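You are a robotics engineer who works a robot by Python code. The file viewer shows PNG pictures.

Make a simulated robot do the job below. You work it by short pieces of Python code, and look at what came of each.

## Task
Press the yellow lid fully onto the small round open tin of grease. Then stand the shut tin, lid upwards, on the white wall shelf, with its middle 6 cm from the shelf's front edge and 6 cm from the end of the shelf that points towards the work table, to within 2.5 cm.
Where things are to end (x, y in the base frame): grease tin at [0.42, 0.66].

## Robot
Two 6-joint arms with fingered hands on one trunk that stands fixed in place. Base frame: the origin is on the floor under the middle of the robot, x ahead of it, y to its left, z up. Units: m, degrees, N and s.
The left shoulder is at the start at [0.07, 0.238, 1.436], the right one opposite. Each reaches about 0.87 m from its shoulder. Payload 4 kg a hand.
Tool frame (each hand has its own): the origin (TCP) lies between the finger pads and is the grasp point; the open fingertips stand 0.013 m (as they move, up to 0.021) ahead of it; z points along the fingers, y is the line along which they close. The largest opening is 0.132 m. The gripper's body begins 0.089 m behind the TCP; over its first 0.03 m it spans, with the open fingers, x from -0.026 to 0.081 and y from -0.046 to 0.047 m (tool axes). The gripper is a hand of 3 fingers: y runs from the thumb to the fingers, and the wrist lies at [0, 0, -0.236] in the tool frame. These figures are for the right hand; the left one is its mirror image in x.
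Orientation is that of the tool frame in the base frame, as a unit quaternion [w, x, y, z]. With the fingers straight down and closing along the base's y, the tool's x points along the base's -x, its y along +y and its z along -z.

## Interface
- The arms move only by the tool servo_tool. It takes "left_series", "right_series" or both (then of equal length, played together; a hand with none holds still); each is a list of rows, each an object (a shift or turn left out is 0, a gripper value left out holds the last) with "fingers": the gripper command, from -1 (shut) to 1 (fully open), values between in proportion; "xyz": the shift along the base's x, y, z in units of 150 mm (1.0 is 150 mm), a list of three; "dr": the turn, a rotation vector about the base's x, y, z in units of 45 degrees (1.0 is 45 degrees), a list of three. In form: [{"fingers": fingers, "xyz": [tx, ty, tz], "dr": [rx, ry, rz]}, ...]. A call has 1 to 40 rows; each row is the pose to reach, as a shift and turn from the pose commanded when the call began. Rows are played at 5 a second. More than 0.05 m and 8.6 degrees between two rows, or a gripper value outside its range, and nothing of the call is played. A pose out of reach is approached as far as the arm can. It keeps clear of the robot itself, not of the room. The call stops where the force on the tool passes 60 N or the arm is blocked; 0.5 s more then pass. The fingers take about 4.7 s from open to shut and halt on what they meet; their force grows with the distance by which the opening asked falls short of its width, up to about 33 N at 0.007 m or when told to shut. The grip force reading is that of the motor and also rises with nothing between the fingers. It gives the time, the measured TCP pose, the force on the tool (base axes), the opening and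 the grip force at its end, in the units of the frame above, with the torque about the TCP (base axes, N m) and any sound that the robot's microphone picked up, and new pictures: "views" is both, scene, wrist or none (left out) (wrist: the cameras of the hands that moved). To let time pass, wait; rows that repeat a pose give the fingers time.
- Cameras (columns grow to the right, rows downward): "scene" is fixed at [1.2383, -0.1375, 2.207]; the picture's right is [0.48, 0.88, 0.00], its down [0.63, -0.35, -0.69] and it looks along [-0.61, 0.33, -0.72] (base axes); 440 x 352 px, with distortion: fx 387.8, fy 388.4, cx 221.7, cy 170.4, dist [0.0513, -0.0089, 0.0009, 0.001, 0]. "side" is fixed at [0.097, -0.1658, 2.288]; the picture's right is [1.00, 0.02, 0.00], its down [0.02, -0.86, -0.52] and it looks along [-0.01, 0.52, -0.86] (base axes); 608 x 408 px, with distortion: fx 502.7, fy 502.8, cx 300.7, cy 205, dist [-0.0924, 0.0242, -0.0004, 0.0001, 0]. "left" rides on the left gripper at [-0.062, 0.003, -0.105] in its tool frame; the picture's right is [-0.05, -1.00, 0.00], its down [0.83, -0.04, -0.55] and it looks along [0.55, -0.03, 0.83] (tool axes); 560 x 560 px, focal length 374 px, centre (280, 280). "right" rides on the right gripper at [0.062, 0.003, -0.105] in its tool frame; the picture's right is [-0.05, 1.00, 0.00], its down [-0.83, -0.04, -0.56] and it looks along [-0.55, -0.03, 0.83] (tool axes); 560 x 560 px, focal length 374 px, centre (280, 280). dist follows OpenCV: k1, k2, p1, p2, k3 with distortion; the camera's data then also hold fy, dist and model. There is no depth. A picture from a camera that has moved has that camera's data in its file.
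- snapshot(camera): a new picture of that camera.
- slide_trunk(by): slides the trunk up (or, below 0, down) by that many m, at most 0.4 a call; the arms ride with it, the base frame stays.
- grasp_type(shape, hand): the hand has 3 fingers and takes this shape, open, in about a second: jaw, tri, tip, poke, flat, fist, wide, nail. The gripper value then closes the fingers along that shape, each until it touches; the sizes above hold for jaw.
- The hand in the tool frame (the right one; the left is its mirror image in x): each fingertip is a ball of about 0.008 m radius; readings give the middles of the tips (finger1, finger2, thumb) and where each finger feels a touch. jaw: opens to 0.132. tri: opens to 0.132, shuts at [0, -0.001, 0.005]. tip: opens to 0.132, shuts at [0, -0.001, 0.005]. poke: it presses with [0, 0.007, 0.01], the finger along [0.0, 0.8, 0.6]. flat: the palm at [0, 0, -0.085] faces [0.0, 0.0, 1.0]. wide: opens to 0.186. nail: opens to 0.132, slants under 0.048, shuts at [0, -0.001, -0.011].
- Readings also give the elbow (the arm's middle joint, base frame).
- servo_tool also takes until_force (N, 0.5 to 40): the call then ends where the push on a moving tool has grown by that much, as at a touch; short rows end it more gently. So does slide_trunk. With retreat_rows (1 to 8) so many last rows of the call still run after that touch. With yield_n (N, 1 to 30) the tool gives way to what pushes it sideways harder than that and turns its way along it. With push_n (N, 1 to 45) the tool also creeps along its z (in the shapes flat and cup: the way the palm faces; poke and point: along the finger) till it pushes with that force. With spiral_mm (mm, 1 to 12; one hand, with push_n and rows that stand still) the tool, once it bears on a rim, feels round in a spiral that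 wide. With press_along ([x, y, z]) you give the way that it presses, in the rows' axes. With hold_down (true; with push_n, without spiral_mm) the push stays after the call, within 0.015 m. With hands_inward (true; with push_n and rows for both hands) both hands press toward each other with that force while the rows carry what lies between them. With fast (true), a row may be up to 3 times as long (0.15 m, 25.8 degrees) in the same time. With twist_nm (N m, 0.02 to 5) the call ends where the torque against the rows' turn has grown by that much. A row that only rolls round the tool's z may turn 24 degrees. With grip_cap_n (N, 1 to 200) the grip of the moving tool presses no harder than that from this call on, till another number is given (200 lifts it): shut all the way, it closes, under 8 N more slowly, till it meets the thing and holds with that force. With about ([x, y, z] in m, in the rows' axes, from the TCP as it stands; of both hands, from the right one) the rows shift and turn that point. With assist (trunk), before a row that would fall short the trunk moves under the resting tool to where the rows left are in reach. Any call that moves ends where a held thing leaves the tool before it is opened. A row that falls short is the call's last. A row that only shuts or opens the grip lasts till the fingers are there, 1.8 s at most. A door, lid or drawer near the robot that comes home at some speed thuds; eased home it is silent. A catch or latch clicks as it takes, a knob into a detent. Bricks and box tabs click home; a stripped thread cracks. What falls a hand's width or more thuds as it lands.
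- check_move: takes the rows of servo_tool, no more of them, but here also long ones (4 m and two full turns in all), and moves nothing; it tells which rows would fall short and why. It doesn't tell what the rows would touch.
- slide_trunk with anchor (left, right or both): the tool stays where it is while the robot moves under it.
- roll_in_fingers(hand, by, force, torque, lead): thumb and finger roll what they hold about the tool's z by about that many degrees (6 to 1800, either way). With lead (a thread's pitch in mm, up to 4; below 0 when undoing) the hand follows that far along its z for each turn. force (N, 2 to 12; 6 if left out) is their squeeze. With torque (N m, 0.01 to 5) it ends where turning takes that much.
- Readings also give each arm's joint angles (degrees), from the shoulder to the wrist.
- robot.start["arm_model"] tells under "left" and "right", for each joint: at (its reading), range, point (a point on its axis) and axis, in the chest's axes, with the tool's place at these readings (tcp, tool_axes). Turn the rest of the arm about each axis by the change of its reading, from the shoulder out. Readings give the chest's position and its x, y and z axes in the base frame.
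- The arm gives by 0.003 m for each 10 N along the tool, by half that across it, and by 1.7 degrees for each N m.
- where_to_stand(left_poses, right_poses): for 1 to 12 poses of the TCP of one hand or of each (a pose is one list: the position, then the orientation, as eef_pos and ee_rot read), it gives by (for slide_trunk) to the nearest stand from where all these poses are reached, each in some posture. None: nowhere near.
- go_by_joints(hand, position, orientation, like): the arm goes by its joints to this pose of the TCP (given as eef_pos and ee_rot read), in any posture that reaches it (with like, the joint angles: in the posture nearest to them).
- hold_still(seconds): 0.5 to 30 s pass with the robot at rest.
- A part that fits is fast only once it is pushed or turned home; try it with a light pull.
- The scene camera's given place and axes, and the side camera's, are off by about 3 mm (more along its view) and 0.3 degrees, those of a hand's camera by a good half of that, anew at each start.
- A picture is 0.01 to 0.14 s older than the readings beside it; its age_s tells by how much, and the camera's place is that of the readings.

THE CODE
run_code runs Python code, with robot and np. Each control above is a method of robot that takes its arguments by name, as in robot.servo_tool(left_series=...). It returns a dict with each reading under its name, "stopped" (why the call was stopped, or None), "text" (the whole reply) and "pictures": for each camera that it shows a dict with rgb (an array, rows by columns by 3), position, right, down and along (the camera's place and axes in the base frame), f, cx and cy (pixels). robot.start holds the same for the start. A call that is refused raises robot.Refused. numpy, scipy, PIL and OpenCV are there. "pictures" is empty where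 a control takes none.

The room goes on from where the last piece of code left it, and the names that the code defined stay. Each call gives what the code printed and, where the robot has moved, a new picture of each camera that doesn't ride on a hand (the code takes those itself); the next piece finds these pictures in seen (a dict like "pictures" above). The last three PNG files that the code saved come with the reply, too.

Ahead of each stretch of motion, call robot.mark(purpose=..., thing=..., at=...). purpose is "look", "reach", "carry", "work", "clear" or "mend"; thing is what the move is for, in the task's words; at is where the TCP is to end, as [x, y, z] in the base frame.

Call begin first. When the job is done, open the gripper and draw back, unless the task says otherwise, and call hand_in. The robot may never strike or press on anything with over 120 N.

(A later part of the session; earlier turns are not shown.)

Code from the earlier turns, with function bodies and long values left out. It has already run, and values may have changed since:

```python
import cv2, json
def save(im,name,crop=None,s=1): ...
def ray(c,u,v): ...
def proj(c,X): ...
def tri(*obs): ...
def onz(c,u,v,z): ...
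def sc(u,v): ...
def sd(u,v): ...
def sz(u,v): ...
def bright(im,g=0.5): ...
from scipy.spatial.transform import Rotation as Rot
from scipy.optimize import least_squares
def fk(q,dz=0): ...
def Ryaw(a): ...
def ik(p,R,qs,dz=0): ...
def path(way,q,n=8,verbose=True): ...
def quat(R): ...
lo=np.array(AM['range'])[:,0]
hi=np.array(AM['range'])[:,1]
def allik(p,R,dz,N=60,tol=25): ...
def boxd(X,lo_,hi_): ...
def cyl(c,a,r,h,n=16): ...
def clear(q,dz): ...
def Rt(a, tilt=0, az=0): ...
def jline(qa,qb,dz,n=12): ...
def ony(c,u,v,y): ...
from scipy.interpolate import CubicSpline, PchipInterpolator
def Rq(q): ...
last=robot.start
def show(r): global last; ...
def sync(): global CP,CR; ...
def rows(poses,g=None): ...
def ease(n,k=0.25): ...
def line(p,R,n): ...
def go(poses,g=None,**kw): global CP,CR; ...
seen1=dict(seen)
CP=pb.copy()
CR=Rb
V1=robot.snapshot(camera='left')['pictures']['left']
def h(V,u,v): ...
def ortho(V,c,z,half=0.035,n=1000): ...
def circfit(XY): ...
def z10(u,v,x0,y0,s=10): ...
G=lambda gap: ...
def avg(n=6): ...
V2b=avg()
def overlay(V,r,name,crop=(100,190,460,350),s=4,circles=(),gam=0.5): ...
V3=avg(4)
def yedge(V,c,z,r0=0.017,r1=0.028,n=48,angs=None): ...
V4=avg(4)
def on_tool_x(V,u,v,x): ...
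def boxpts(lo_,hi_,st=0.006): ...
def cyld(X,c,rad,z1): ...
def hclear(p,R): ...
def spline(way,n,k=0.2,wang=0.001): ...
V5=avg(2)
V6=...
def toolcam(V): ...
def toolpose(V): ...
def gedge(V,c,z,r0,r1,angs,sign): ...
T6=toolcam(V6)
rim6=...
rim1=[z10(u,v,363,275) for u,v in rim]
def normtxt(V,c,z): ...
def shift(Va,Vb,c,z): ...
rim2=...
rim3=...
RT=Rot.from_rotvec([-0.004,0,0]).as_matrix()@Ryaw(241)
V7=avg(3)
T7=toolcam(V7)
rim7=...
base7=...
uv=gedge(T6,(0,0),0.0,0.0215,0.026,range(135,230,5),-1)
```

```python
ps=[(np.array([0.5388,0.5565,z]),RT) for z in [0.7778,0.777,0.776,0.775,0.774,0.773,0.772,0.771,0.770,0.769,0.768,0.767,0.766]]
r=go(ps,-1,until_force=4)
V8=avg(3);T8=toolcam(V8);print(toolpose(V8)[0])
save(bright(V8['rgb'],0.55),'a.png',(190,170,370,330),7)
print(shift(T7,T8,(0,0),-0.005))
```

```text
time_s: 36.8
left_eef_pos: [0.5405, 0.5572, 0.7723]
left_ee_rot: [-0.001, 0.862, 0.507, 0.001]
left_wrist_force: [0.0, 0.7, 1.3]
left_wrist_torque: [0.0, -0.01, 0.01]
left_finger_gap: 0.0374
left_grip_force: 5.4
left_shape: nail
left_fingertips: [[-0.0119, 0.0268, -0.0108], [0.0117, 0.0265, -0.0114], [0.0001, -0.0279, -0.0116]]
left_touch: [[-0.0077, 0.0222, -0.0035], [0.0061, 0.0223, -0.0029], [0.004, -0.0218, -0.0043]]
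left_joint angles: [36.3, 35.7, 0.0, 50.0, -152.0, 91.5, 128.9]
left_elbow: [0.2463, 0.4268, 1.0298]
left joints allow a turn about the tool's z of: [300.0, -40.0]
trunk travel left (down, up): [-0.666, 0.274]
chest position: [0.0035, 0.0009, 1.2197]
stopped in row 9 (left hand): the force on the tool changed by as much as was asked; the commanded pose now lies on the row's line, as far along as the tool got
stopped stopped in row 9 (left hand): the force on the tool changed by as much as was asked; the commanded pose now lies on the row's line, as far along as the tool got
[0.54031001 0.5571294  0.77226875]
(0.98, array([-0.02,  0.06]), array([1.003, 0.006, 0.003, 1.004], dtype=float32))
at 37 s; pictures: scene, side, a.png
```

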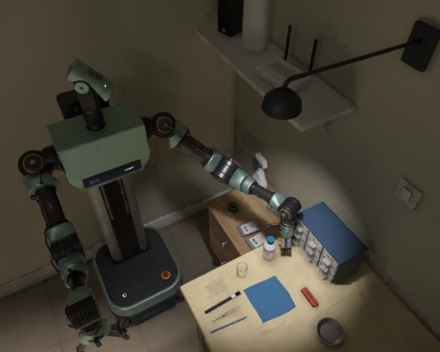

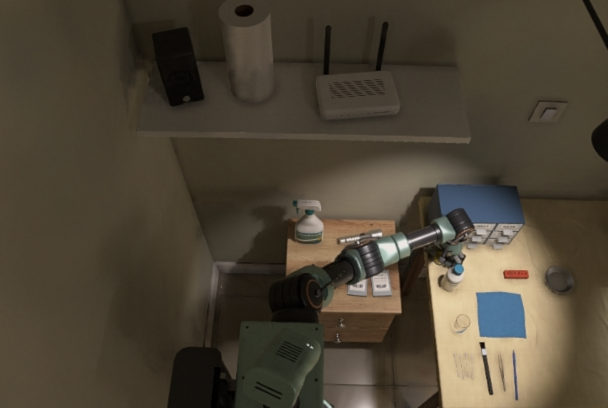

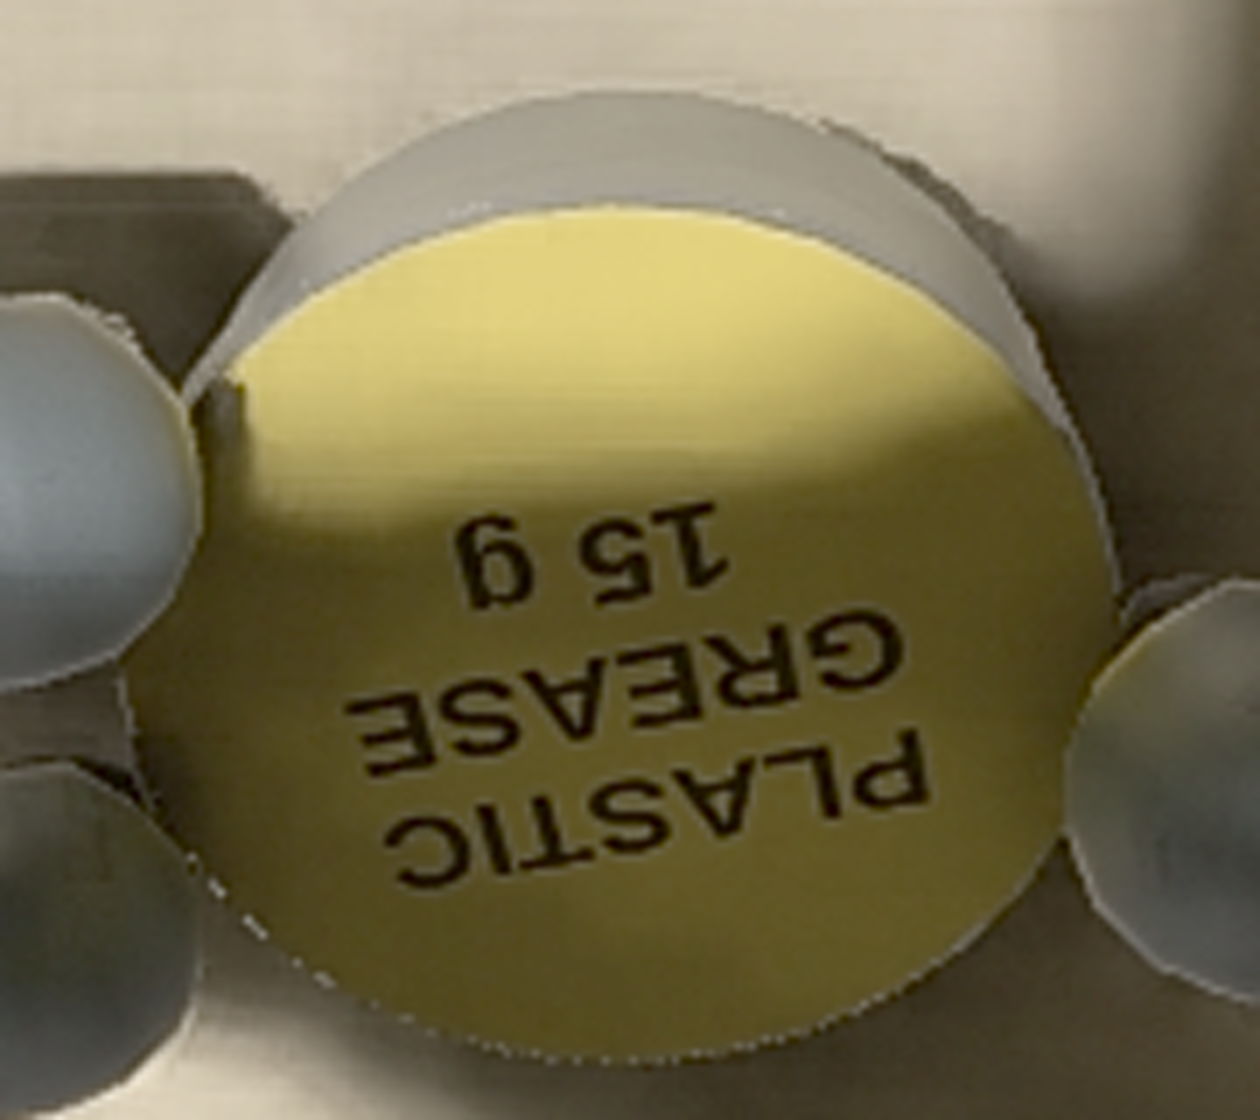

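```python
def basefit(T,z0,c0=(-0.0005,0),R0=0.0215,angs=range(140,222,4),w=0.0015):
    g=dict(T);g['rgb']=T['rgb'][...,::-1]
    uv=gedge(g,c0,z0,R0-w,R0+w,angs,1)
    f=lambda x:np.array([np.linalg.norm(onz(T,u,v,x[2])[:2]-x[:2])-R0 for u,v in uv])
    s=least_squares(f,[*c0,z0],loss='soft_l1',f_scale=5e-5,x_scale=1e-3);return s.x.round(4),s.fun.std().round(5),uv
b6=basefit(T6,0.047,(0.001,0.002));b7=basefit(T7,0.016,(-0.0017,-0.0005));b8=basefit(T8,0.0105)
print(b6[:2],b7[:2],b8[:2])
for nm,T,b,V in (('6',T6,b6,V6),('7',T7,b7,V7),('8',T8,b8,V8)):
    z=toolpose(V)[0][2]-0.7605
    f=lambda x:np.array([np.linalg.norm(onz(T,u,v,z)[:2]-x)-0.0215 for u,v in b[2]])
    s=least_squares(f,[0,0],loss='soft_l1',f_scale=5e-5,x_scale=1e-3);print(nm,z,s.x.round(4),s.fun.std())
```

```text
(array([0.0003, 0.0019, 0.0478]), np.float64(0.00012)) (array([-0.0036, -0.0004,  0.0111]), np.float64(0.00011)) (array([-0.0052, -0.0003, -0.0029]), np.float64(0.00012))
6 0.04935977640345157 [0.0007 0.0019] 0.00013083686969781645
7 0.017480408197122932 [-0.0017 -0.0004] 0.00017552923886255114
8 0.011768753611908545 [-0.0002 -0.0003] 0.0003134490009516115
at 37 s; pictures: none, as the robot has not moved
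```

```python
def basefit2(V,zb=0.7605,angs=range(150,212,3),c0=(-0.0005,0),R0=0.0218):
    T=toolcam(V);z=toolpose(V)[0][2]-zb
    g=dict(T);g['rgb']=T['rgb'][...,::-1]
    uv=gedge(g,c0,z,R0-0.002,R0+0.002,angs,1)
    E=np.array([onz(T,u,v,z)[:2] for u,v in uv])
    s=least_squares(lambda x:np.linalg.norm(E-x,axis=1)-R0,[0,0],loss='soft_l1',f_scale=5e-5,x_scale=1e-3)
    return s.x.round(4),(s.fun*1000).round(2)
print(basefit2(V6,c0=(0.001,0.002)));print(basefit2(V7,c0=(-0.0015,0)));print(basefit2(V8))
im=bright(V8['rgb'],0.6)[175:265,195:365].astype(float)
im=np.clip((im-70)*1.9,0,255).astype(np.uint8)
save(im,'a.png',None,9)
save(bright(seen['scene']['rgb'],0.7),'b.png',(250,200,320,270),14)
```

```text
(array([0.001, 0.002]), array([ 0.06, -0.04,  0.01, -0.04,  0.06, -0.09, -0.04, -0.14,  0.06,  0.06,  0.06,  0.1 , -0.05,  0.1 ,  0.  , -0.05, -0.05, -0.05, -0.05,  0.05,  0.05]))
(array([-0.0013, -0.0004]), array([ 0.01, -0.01,  0.02,  0.  ,  0.04,  0.07, -0.1 ,  0.03,  0.01, -0.07, -0.14, -0.06,  0.06, -0.11, -0.08,  0.09,  0.07,  0.04, -0.03, -0.  ,  0.02]))
(array([ 0.0001, -0.0001]), array([ 0.06,  0.02,  0.03, -0.02,  0.04,  0.04, -0.16,  0.04, -0.01, -0.06, -0.07,  0.02, -0.14, -0.05, -0.11, -0.12, -0.09,  0.44,  0.48,  0.46,  0.38]))
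at 37 s; pictures: a.png, b.png
```

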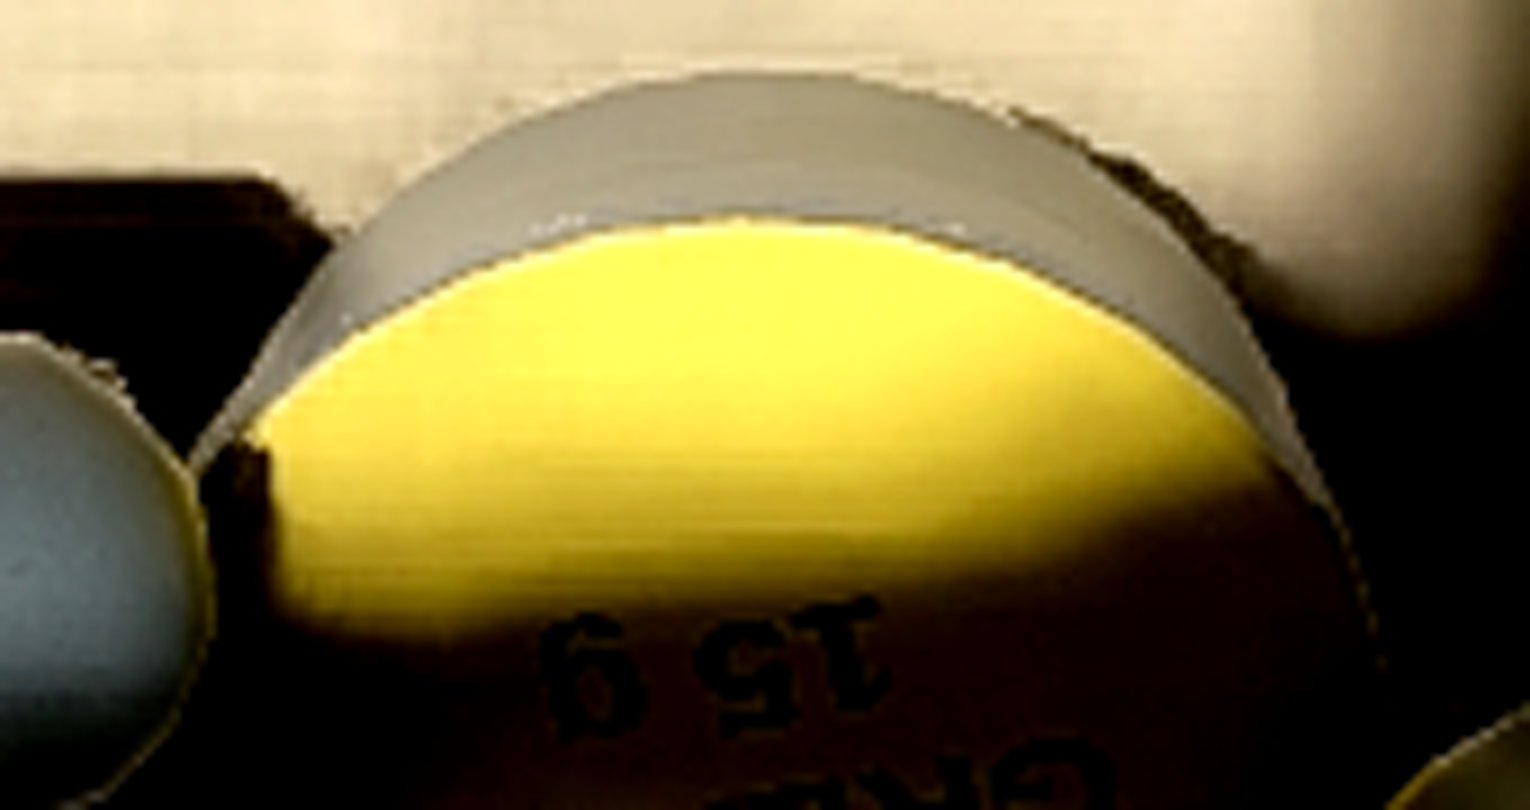

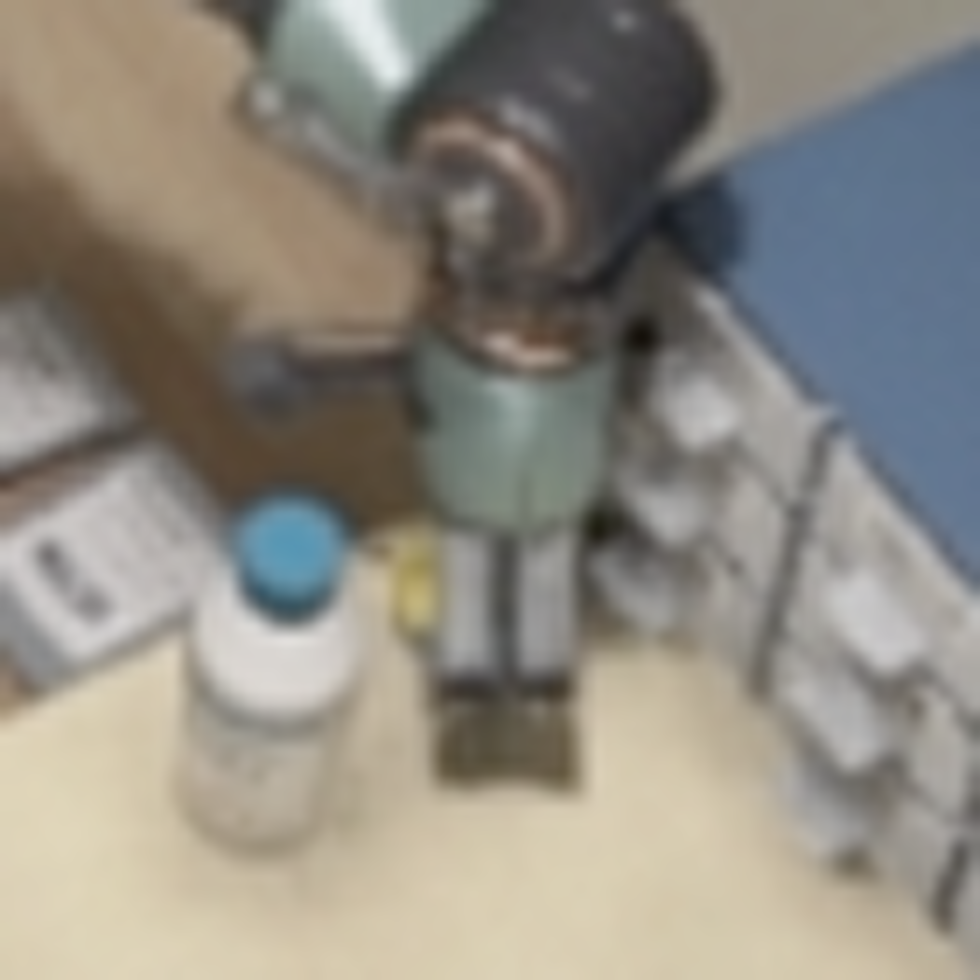

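```python
robot.mark(purpose='work',thing='yellow lid',at=[0.540,0.557,0.768])
r=go([(CP,CR)]*10,-1,push_n=16,grip_cap_n=15)
V9=avg(3);T9=toolcam(V9);print(toolpose(V9)[0])
save(bright(V9['rgb'],0.55),'a.png',(190,170,370,330),7)
print(shift(T7,T9,(0,0),-0.005));print(basefit2(V9))
```

```text
time_s: 39.0
left_eef_pos: [0.5397, 0.5578, 0.7704]
left_ee_rot: [-0.001, 0.861, 0.508, 0.006]
left_wrist_force: [-0.5, 0.1, 15.7]
left_mean force: [-0.84, 0.53, 13.02]
left_wrist_torque: [0.05, -0.01, -0.01]
left_finger_gap: 0.0376
left_grip_force: 14.0
left_shape: nail
left_fingertips: [[-0.0115, 0.0251, -0.0119], [0.0115, 0.0263, -0.0124], [-0.0001, -0.0283, -0.013]]
left_touch: [[-0.0094, 0.0202, -0.0073], [0.0095, 0.0213, -0.0071], [0.0033, -0.0221, -0.0055]]
left_joint angles: [36.5, 35.4, 0.0, 48.9, -152.4, 90.3, 128.6]
left_elbow: [0.2512, 0.4255, 1.0243]
left joints allow a turn about the tool's z of: [300.0, -40.0]
trunk travel left (down, up): [-0.666, 0.274]
chest position: [0.0028, -0.0005, 1.22]
heard: snap
stopped None
[0.53913683 0.55848723 0.76984879]
(0.947, array([0.91, 0.32]), array([1.044, 0.025, 0.   , 1.018], dtype=float32))
(array([0.0002, 0.0004]), array([ 0.11, -0.  ,  0.03,  0.02,  0.1 , -0.02,  0.01, -0.06,  0.11, -0.16, -0.14, -0.02, -0.15, -0.09, -0.07, -0.01, -0.1 ,  0.41,  0.36,  0.67,  0.72]))
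at 39 s; pictures: scene, side, a.png
```

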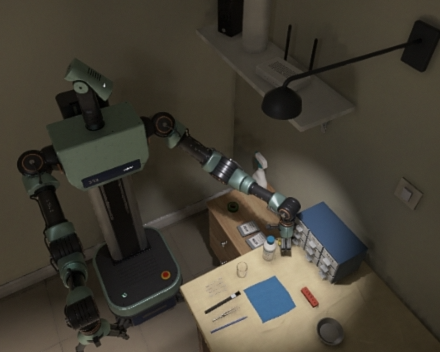

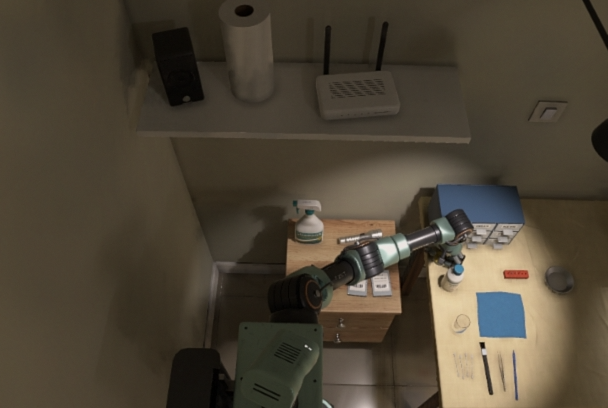

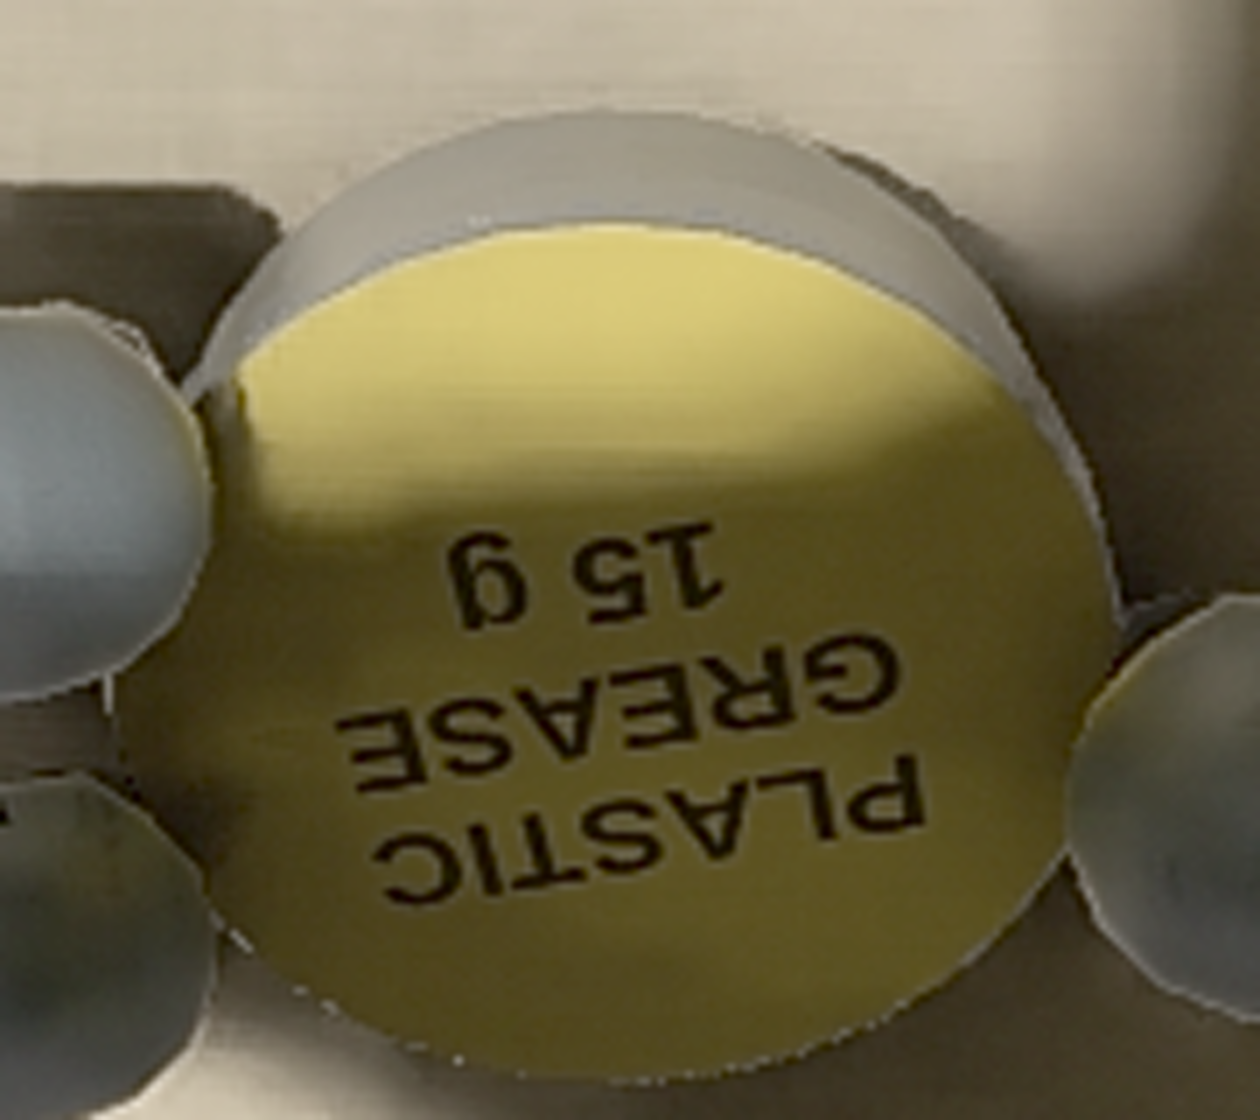

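```python
r=go([(CP,CR)]*6,-1,push_n=25,grip_cap_n=20)
V10=avg(3);T10=toolcam(V10);print(toolpose(V10)[0])
save(bright(V10['rgb'],0.55),'a.png',(190,170,370,330),7)
print(shift(T7,T10,(0,0),-0.005));print(basefit2(V10))
def band(V):
    col=V['rgb'][170:225,276:284].astype(float).mean(1)
    g=np.gradient(col[:,0]);
    def sub(i): return i+0.5*(g[i-1]-g[i+1])/(g[i-1]-2*g[i]+g[i+1])
    a=sub(np.argmin(g));b=sub(np.argmax(g));return round(170+a,2),round(170+b,2),round(b-a,2)
print(band(V8),band(V9),band(V10))
```

```text
time_s: 40.4
left_eef_pos: [0.5405, 0.5584, 0.7685]
left_ee_rot: [-0.002, 0.863, 0.506, 0.008]
left_wrist_force: [-0.2, -0.3, 23.9]
left_mean force: [-1.67, -0.32, 22.22]
left_wrist_torque: [0.05, 0.0, -0.01]
left_finger_gap: 0.0385
left_grip_force: 14.2
left_shape: nail
left_fingertips: [[-0.0115, 0.0251, -0.0119], [0.0115, 0.0263, -0.0124], [-0.0001, -0.0283, -0.0142]]
left_touch: [[-0.0087, 0.0203, -0.0083], [0.0092, 0.0214, -0.0083], [0.0034, -0.0219, -0.0058]]
left_joint angles: [37.0, 35.1, 0.0, 47.8, -152.8, 89.6, 128.2]
left_elbow: [0.2512, 0.4229, 1.0291]
left joints allow a turn about the tool's z of: [300.0, -40.0]
trunk travel left (down, up): [-0.666, 0.274]
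chest position: [0.0003, -0.0027, 1.2211]
stopped None
[0.54056468 0.55697602 0.76982024]
(0.893, array([1.31, 0.05]), array([1.073, 0.031, 0.004, 1.027], dtype=float32))
(array([0.0004, 0.0002]), array([ 0.09,  0.02,  0.  ,  0.03,  0.06, -0.02, -0.04, -0.02,  0.05, -0.04, -0.12, -0.11,  0.04, -0.1 , -0.2 , -0.14, -0.15,  0.4 ,  0.39,  0.73,  0.82]))
(np.float64(182.38), np.float64(199.13), np.float64(16.75)) (np.float64(185.28), np.float64(201.72), np.float64(16.44)) (np.float64(185.95), np.float64(202.89), np.float64(16.94))
at 40 s; pictures: scene, side, a.png
```

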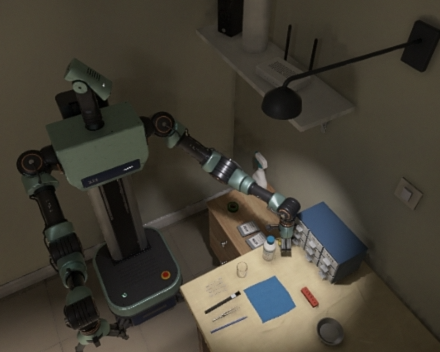

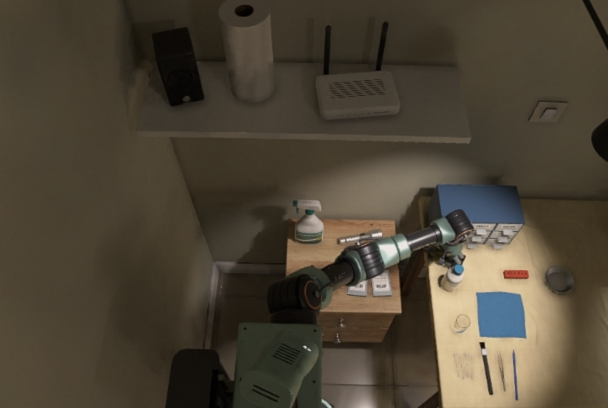

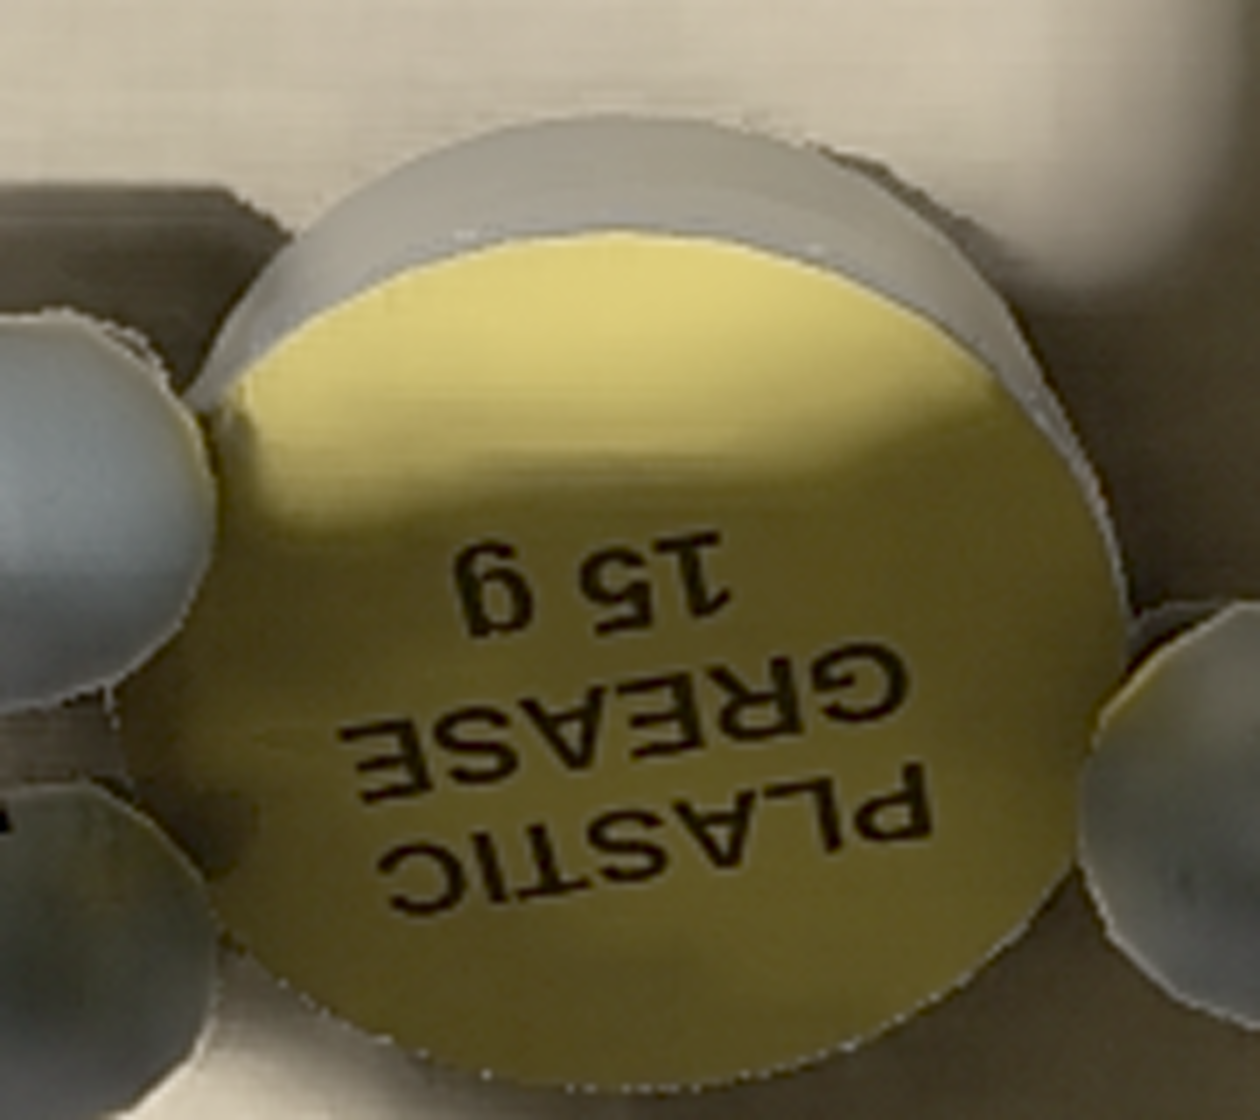

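```python
robot.mark(purpose='carry',thing='shut tin of grease',at=[0.42,0.66,1.365])
r=go([(CP+[0,0,d],CR) for d in (0.004,0.008,0.012,0.017,0.023,0.030)],-1,grip_cap_n=10);sync()
V11=avg(3);T11=toolcam(V11);print(toolpose(V11)[0])
save(bright(V11['rgb'],0.55),'a.png',(190,170,370,330),7)
save(bright(V11['rgb'],0.7),'b.png',None,2)
print(shift(T7,T11,(0,0),-0.005));print(band(V11))
```

```text
time_s: 42.3
left_eef_pos: [0.5398, 0.5576, 0.7858]
left_ee_rot: [0.0, 0.862, 0.506, 0.002]
left_wrist_force: [-0.3, 0.3, 0.7]
left_wrist_torque: [0.03, -0.01, 0.03]
left_finger_gap: 0.036
left_grip_force: 5.0
left_shape: nail
left_fingertips: [[-0.0124, 0.0248, -0.0111], [0.0115, 0.0262, -0.0103], [0.0004, -0.0279, -0.0126]]
left_touch: [[-0.0076, 0.0217, -0.0045], [0.0081, 0.0217, -0.005], [0.0035, -0.0218, -0.0038]]
left_joint angles: [36.2, 36.3, 0.0, 52.1, -151.5, 93.5, 129.5]
left_elbow: [0.2466, 0.4279, 1.0304]
left joints allow a turn about the tool's z of: [300.0, -40.0]
trunk travel left (down, up): [-0.666, 0.274]
chest position: [0.0048, 0.0008, 1.2201]
stopped None
[0.54044103 0.55747766 0.78553636]
(0.982, array([0.28, 0.04]), array([ 1.013,  0.002, -0.014,  1.003], dtype=float32))
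(np.float64(176.51), np.float64(184.18), np.float64(7.66))
at 42 s; pictures: scene, side, a.png, b.png
```

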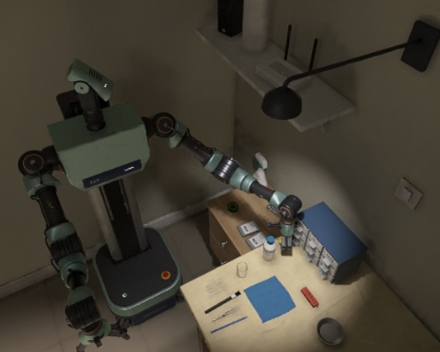

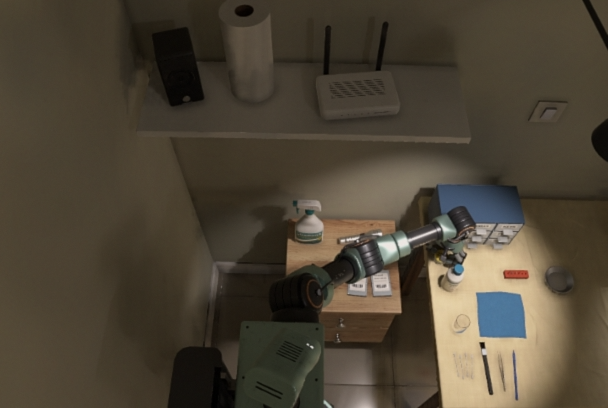

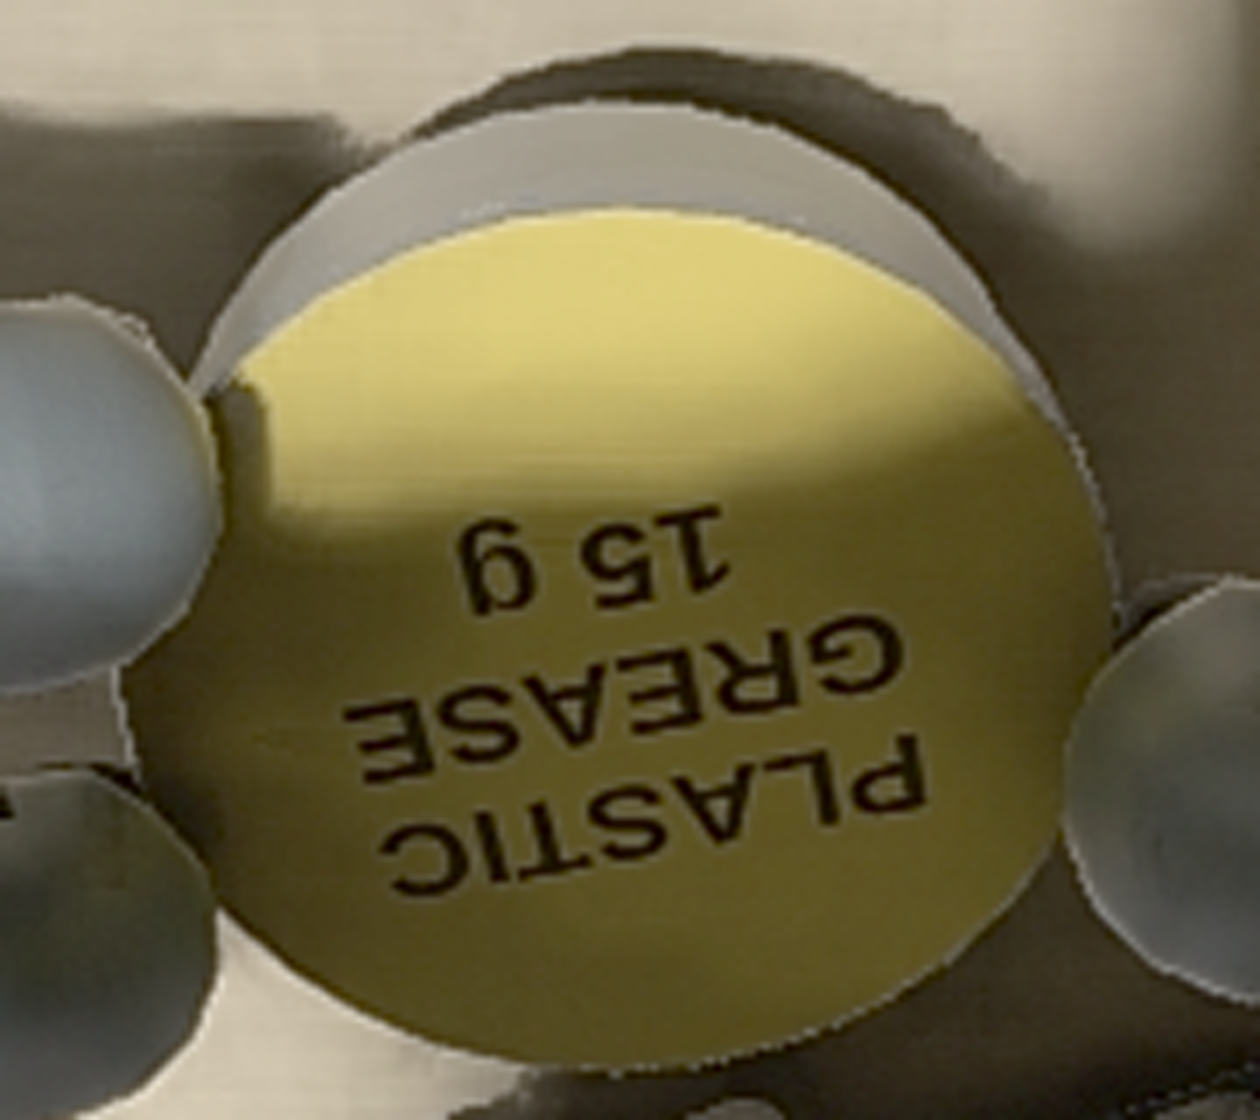

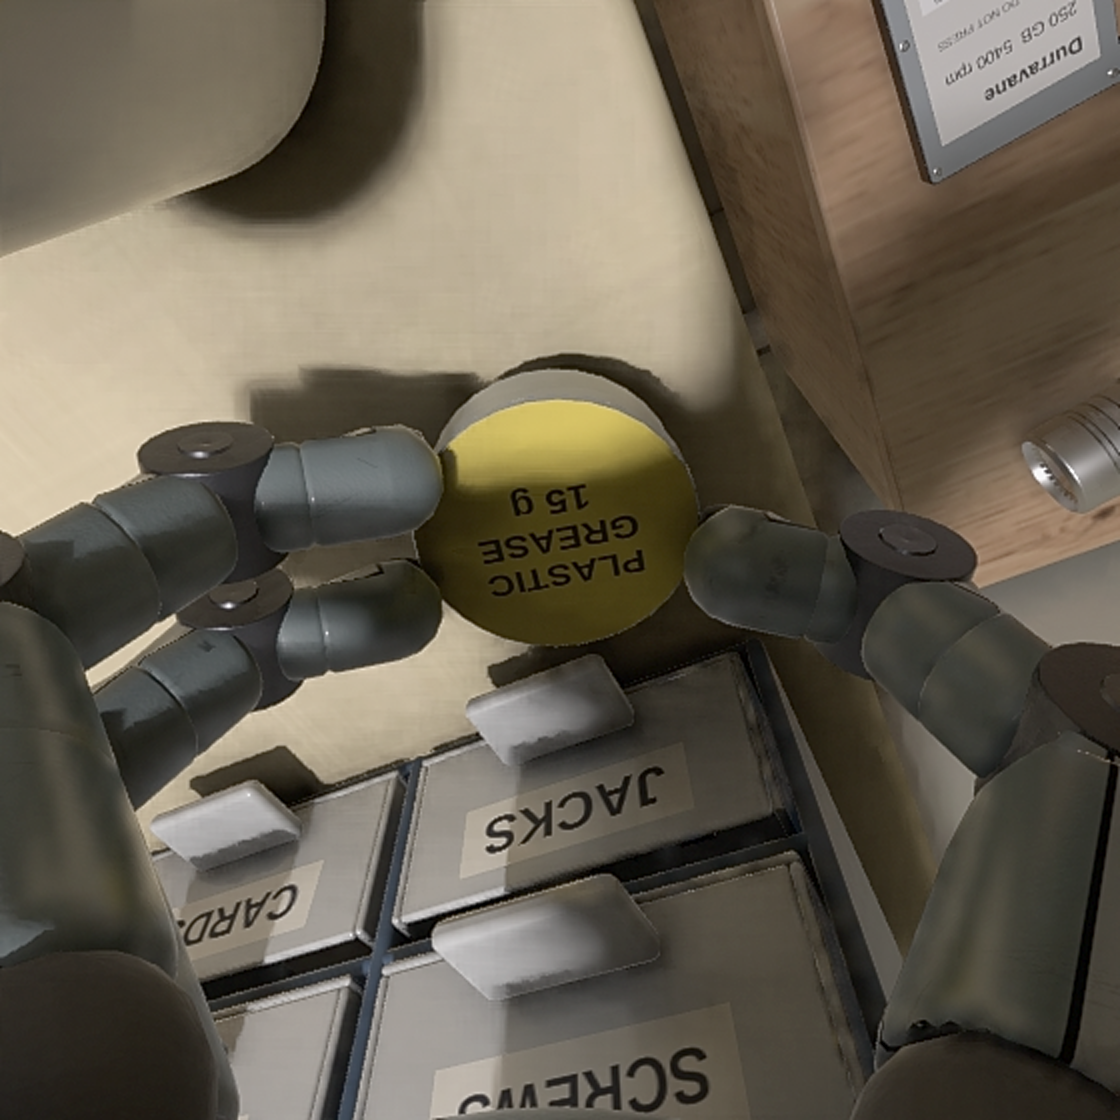

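```python
def sd1(u,v): return (seen1['side'],u,v)
save(bright(seen1['side']['rgb'],0.5),'a.png',(380,40,500,160),8)
save(bright(seen1['scene']['rgb'],0.5),'b.png',(270,60,370,150),10)
def spline2(way,n,k=0.2):
    W=np.array(way,float);d=np.r_[0,np.cumsum(np.linalg.norm(np.diff(W[:,:3],axis=0),axis=1)+0.001*np.abs(np.diff(W[:,3])))]
    f=PchipInterpolator(d/d[-1],W)
    return [(w[:3],Rt(w[3],w[4],w[5])) for w in f(ease(n,k))]
def trace(ps,q,dz,every=1):
    for i,(p_,R_) in enumerate(ps):
        q,e=ik(p_,R_,q,dz)
        if i%every==0 or i==len(ps)-1: print(p_.round(3),q.round(0),fk(q,dz)[2][3].round(2),clear(q,dz),hclear(p_,R_),bool(np.all(q>=lo-1e-2) and np.all(q<=hi+1e-2)))
    return q
qn=np.array(last['left_joint angles'])
outp=spline([[*CP,241],[0.535,0.5575,0.802,242],[0.52,0.56,0.812,246],[0.49,0.563,0.822,250],[0.445,0.543,0.835,250],[0.425,0.495,0.85,245]],14)
q=trace(outp,qn,-0.216)
print(np.array([clear(q,d) for d in np.linspace(-0.216,0.056,12)]).min(0))
up=spline2([[0.425,0.495,1.122,245,0,0],[0.47,0.455,1.28,238,14,-15],[0.47,0.45,1.40,232,25,-20],[0.455,0.465,1.49,228,31,-25]],16)
q=trace(up,q,0.056)
qe,e=ik(np.array([0.37,0.56,1.45]),Rt(228,0,0),np.array([5,117,0,90,-63,90,141.]),0.056)
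jline(q,qe,0.056)
```

```text
[0.539 0.558 0.789] [  37.   36.    0.   51. -152.   93.  129.] [0.25 0.43 1.03] [0.267 0.26  0.241 0.399] [0.017 0.15  0.014 0.011] True
[0.537 0.558 0.798] [  37.   37.   -0.   53. -151.   95.  130.] [0.25 0.43 1.03] [0.266 0.252 0.232 0.391] [0.016 0.151 0.015 0.012] True
[0.53  0.558 0.807] [  35.   38.   -0.   57. -149.   97.  133.] [0.24 0.44 1.03] [0.265 0.242 0.222 0.381] [0.015 0.153 0.017 0.019] True
[0.518 0.56  0.813] [  31.   40.   -0.   61. -146.   98.  138.] [0.22 0.45 1.03] [0.263 0.233 0.213 0.375] [0.016 0.159 0.016 0.023] True
[0.504 0.562 0.818] [  28.   43.   -0.   66. -142.   99.  142.] [0.21 0.46 1.03] [0.26  0.227 0.207 0.37 ] [0.016 0.164 0.022 0.023] True
[0.49  0.563 0.822] [  24.   46.   -0.   70. -139.  100.  146.] [0.19 0.47 1.03] [0.255 0.222 0.202 0.366] [0.017 0.167 0.028 0.027] True
[0.474 0.56  0.826] [  19.   49.   -0.   75. -134.  100.  149.] [0.17 0.48 1.03] [0.249 0.218 0.198 0.362] [0.019 0.167 0.037 0.036] True
[0.457 0.552 0.831] [  14.   52.   -0.   81. -129.   99.  153.] [0.15 0.49 1.04] [0.241 0.215 0.195 0.357] [0.022 0.165 0.053 0.048] True
[0.445 0.543 0.835] [  10.   55.   -0.   86. -125.   98.  157.] [0.13 0.5  1.05] [0.232 0.212 0.192 0.353] [0.027 0.161 0.066 0.061] True
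[0.437 0.533 0.839] [   7.   57.   -0.   90. -123.   97.  159.] [0.12 0.51 1.05] [0.225 0.21  0.19  0.349] [0.031 0.156 0.079 0.073] True
[0.431 0.52  0.843] [   5.   59.   -0.   94. -121.   97.  161.] [0.11 0.51 1.06] [0.22  0.21  0.19  0.346] [0.033 0.149 0.094 0.09 ] True
[0.426 0.507 0.847] [   4.   59.   -0.   97. -120.   97.  162.] [0.11 0.51 1.06] [0.218 0.211 0.191 0.343] [0.032 0.141 0.11  0.106] True
[0.425 0.498 0.849] [   3.   59.   -0.   99. -120.   98.  163.] [0.11 0.51 1.06] [0.219 0.212 0.192 0.342] [0.03  0.135 0.118 0.116] True
[0.425 0.495 0.85 ] [   3.   59.   -0.   99. -120.   98.  163.] [0.11 0.51 1.06] [0.22  0.212 0.192 0.341] [0.029 0.133 0.121 0.119] True
[0.014 0.023 0.032 0.081]
[0.427 0.493 1.126] [   4.   59.   -0.  100. -120.   98.  163.] [0.11 0.51 1.33] [0.013 0.023 0.034 0.079] [0.242 0.341 0.238 0.276] True
[0.433 0.489 1.139] [   5.   60.   -0.  101. -119.   99.  164.] [0.11 0.51 1.33] [0.012 0.023 0.04  0.073] [0.254 0.351 0.25  0.289] True
[0.442 0.481 1.16 ] [   7.   61.   -0.  103. -118.   99.  165.] [0.12 0.52 1.34] [0.013 0.024 0.052 0.067] [0.275 0.368 0.271 0.311] True
[0.452 0.472 1.188] [   9.   62.   -0.  105. -116.  100.  166.] [0.12 0.52 1.35] [0.019 0.024 0.069 0.066] [0.304 0.392 0.299 0.338] True
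[0.461 0.465 1.216] [  12.   64.   -0.  106. -113.  100.  166.] [0.13 0.53 1.36] [0.018 0.026 0.088 0.07 ] [0.332 0.419 0.321 0.366] True
[0.467 0.459 1.244] [  14.   67.   -0.  108. -109.   99.  167.] [0.13 0.53 1.38] [0.02  0.032 0.106 0.074] [0.36  0.447 0.342 0.389] True
[0.47  0.456 1.273] [  15.   71.   -0.  109. -104.   97.  167.] [0.13 0.54 1.4 ] [0.018 0.046 0.125 0.077] [0.387 0.476 0.364 0.411] True
[0.47  0.454 1.302] [ 14.  79.  -0. 110. -96.  90. 168.] [0.11 0.55 1.44] [0.024 0.074 0.144 0.077] [0.413 0.504 0.387 0.434] True
[0.47  0.452 1.331] [ 11.  90.   0. 111. -87.  82. 167.] [0.1  0.56 1.5 ] [0.082 0.12  0.166 0.081] [0.437 0.533 0.411 0.458] True
[0.47  0.451 1.361] [ 16.  90.   0. 110. -85.  84. 165.] [0.1  0.56 1.5 ] [0.083 0.13  0.188 0.086] [0.462 0.559 0.435 0.482] True
[0.47  0.45  1.391] [ 20.  90.   0. 110. -83.  86. 163.] [0.1  0.56 1.5 ] [0.083 0.14  0.21  0.087] [0.486 0.583 0.46  0.506] True
[0.469 0.451 1.42 ] [ 25.  90.   0. 108. -81.  88. 161.] [0.1  0.56 1.51] [0.083 0.149 0.231 0.091] [0.512 0.608 0.484 0.531] True
[0.464 0.455 1.449] [ 30.  90.   0. 106. -79.  90. 159.] [0.1  0.56 1.51] [0.084 0.158 0.252 0.1  ] [0.538 0.635 0.509 0.556] True
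[0.459 0.46  1.472] [ 33.  90.   0. 105. -77.  93. 157.] [0.1  0.56 1.51] [0.086 0.165 0.268 0.11 ] [0.559 0.656 0.529 0.577] True
[0.456 0.464 1.486] [ 35.  90.   0. 103. -76.  94. 156.] [0.09 0.56 1.51] [0.087 0.168 0.277 0.117] [0.572 0.669 0.541 0.589] True
[0.455 0.465 1.49 ] [ 36.  90.   0. 103. -76.  95. 156.] [0.09 0.56 1.51] [0.087 0.17  0.28  0.119] [0.576 0.674 0.545 0.593] True
[ 36.  90.   0. 103. -76.  95. 156.] tcp [0.457 0.465 1.492] z [ 0.46 -0.22 -0.86] el [0.09 0.56 1.51] dev 0.0 [0.087 0.17  0.28  0.119]
[ 35.  91.   0. 102. -76.  96. 154.] tcp [0.451 0.474 1.485] z [ 0.43 -0.2  -0.88] el [0.09 0.56 1.52] dev 0.0 [0.092 0.172 0.277 0.109]
[ 33.  92.   0. 101. -76.  97. 153.] tcp [0.445 0.483 1.479] z [ 0.39 -0.17 -0.9 ] el [0.09 0.56 1.52] dev 0.01 [0.097 0.175 0.275 0.101]
[ 32.  94.   0. 101. -76.  98. 152.] tcp [0.438 0.492 1.473] z [ 0.36 -0.15 -0.92] el [0.09 0.56 1.53] dev 0.01 [0.103 0.178 0.273 0.093]
[ 30.  95.   0. 100. -75.  99. 151.] tcp [0.431 0.501 1.468] z [ 0.32 -0.14 -0.94] el [0.08 0.56 1.53] dev 0.01 [0.109 0.182 0.271 0.087]
[ 29.  96.   0.  99. -75. 100. 150.] tcp [0.424 0.509 1.464] z [ 0.28 -0.12 -0.95] el [0.08 0.56 1.54] dev 0.01 [0.115 0.185 0.269 0.082]
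[ 28.  97.   0.  98. -75. 102. 148.] tcp [0.416 0.518 1.46 ] z [ 0.24 -0.1  -0.97] el [0.08 0.56 1.54] dev 0.01 [0.121 0.189 0.268 0.079]
[ 26.  99.   0.  97. -75. 103. 147.] tcp [0.409 0.526 1.457] z [ 0.2  -0.08 -0.98] el [0.08 0.55 1.55] dev 0.01 [0.127 0.193 0.266 0.077]
[ 25. 100.   0.  96. -75. 104. 146.] tcp [0.401 0.533 1.454] z [ 0.16 -0.06 -0.98] el [0.07 0.55 1.55] dev 0.01 [0.134 0.197 0.265 0.077]
[ 23. 101.   0.  96. -75. 105. 145.] tcp [0.393 0.54  1.452] z [ 0.12 -0.05 -0.99] el [0.07 0.55 1.56] dev 0.01 [0.141 0.201 0.265 0.077]
[ 22. 102.   0.  95. -75. 106. 144.] tcp [0.386 0.547 1.451] z [ 0.08 -0.03 -1.  ] el [0.07 0.55 1.57] dev 0.01 [0.147 0.206 0.264 0.078]
[ 21. 103.   0.  94. -74. 107. 142.] tcp [0.378 0.554 1.45 ] z [ 0.04 -0.01 -1.  ] el [0.07 0.55 1.57] dev 0.0 [0.154 0.21  0.264 0.08 ]
[ 19. 105.   0.  93. -74. 108. 141.] tcp [0.37 0.56 1.45] z [-0. -0. -1.] el [0.07 0.55 1.58] dev 0.0 [0.161 0.215 0.263 0.082]
at 42 s; pictures: a.png, b.png
```

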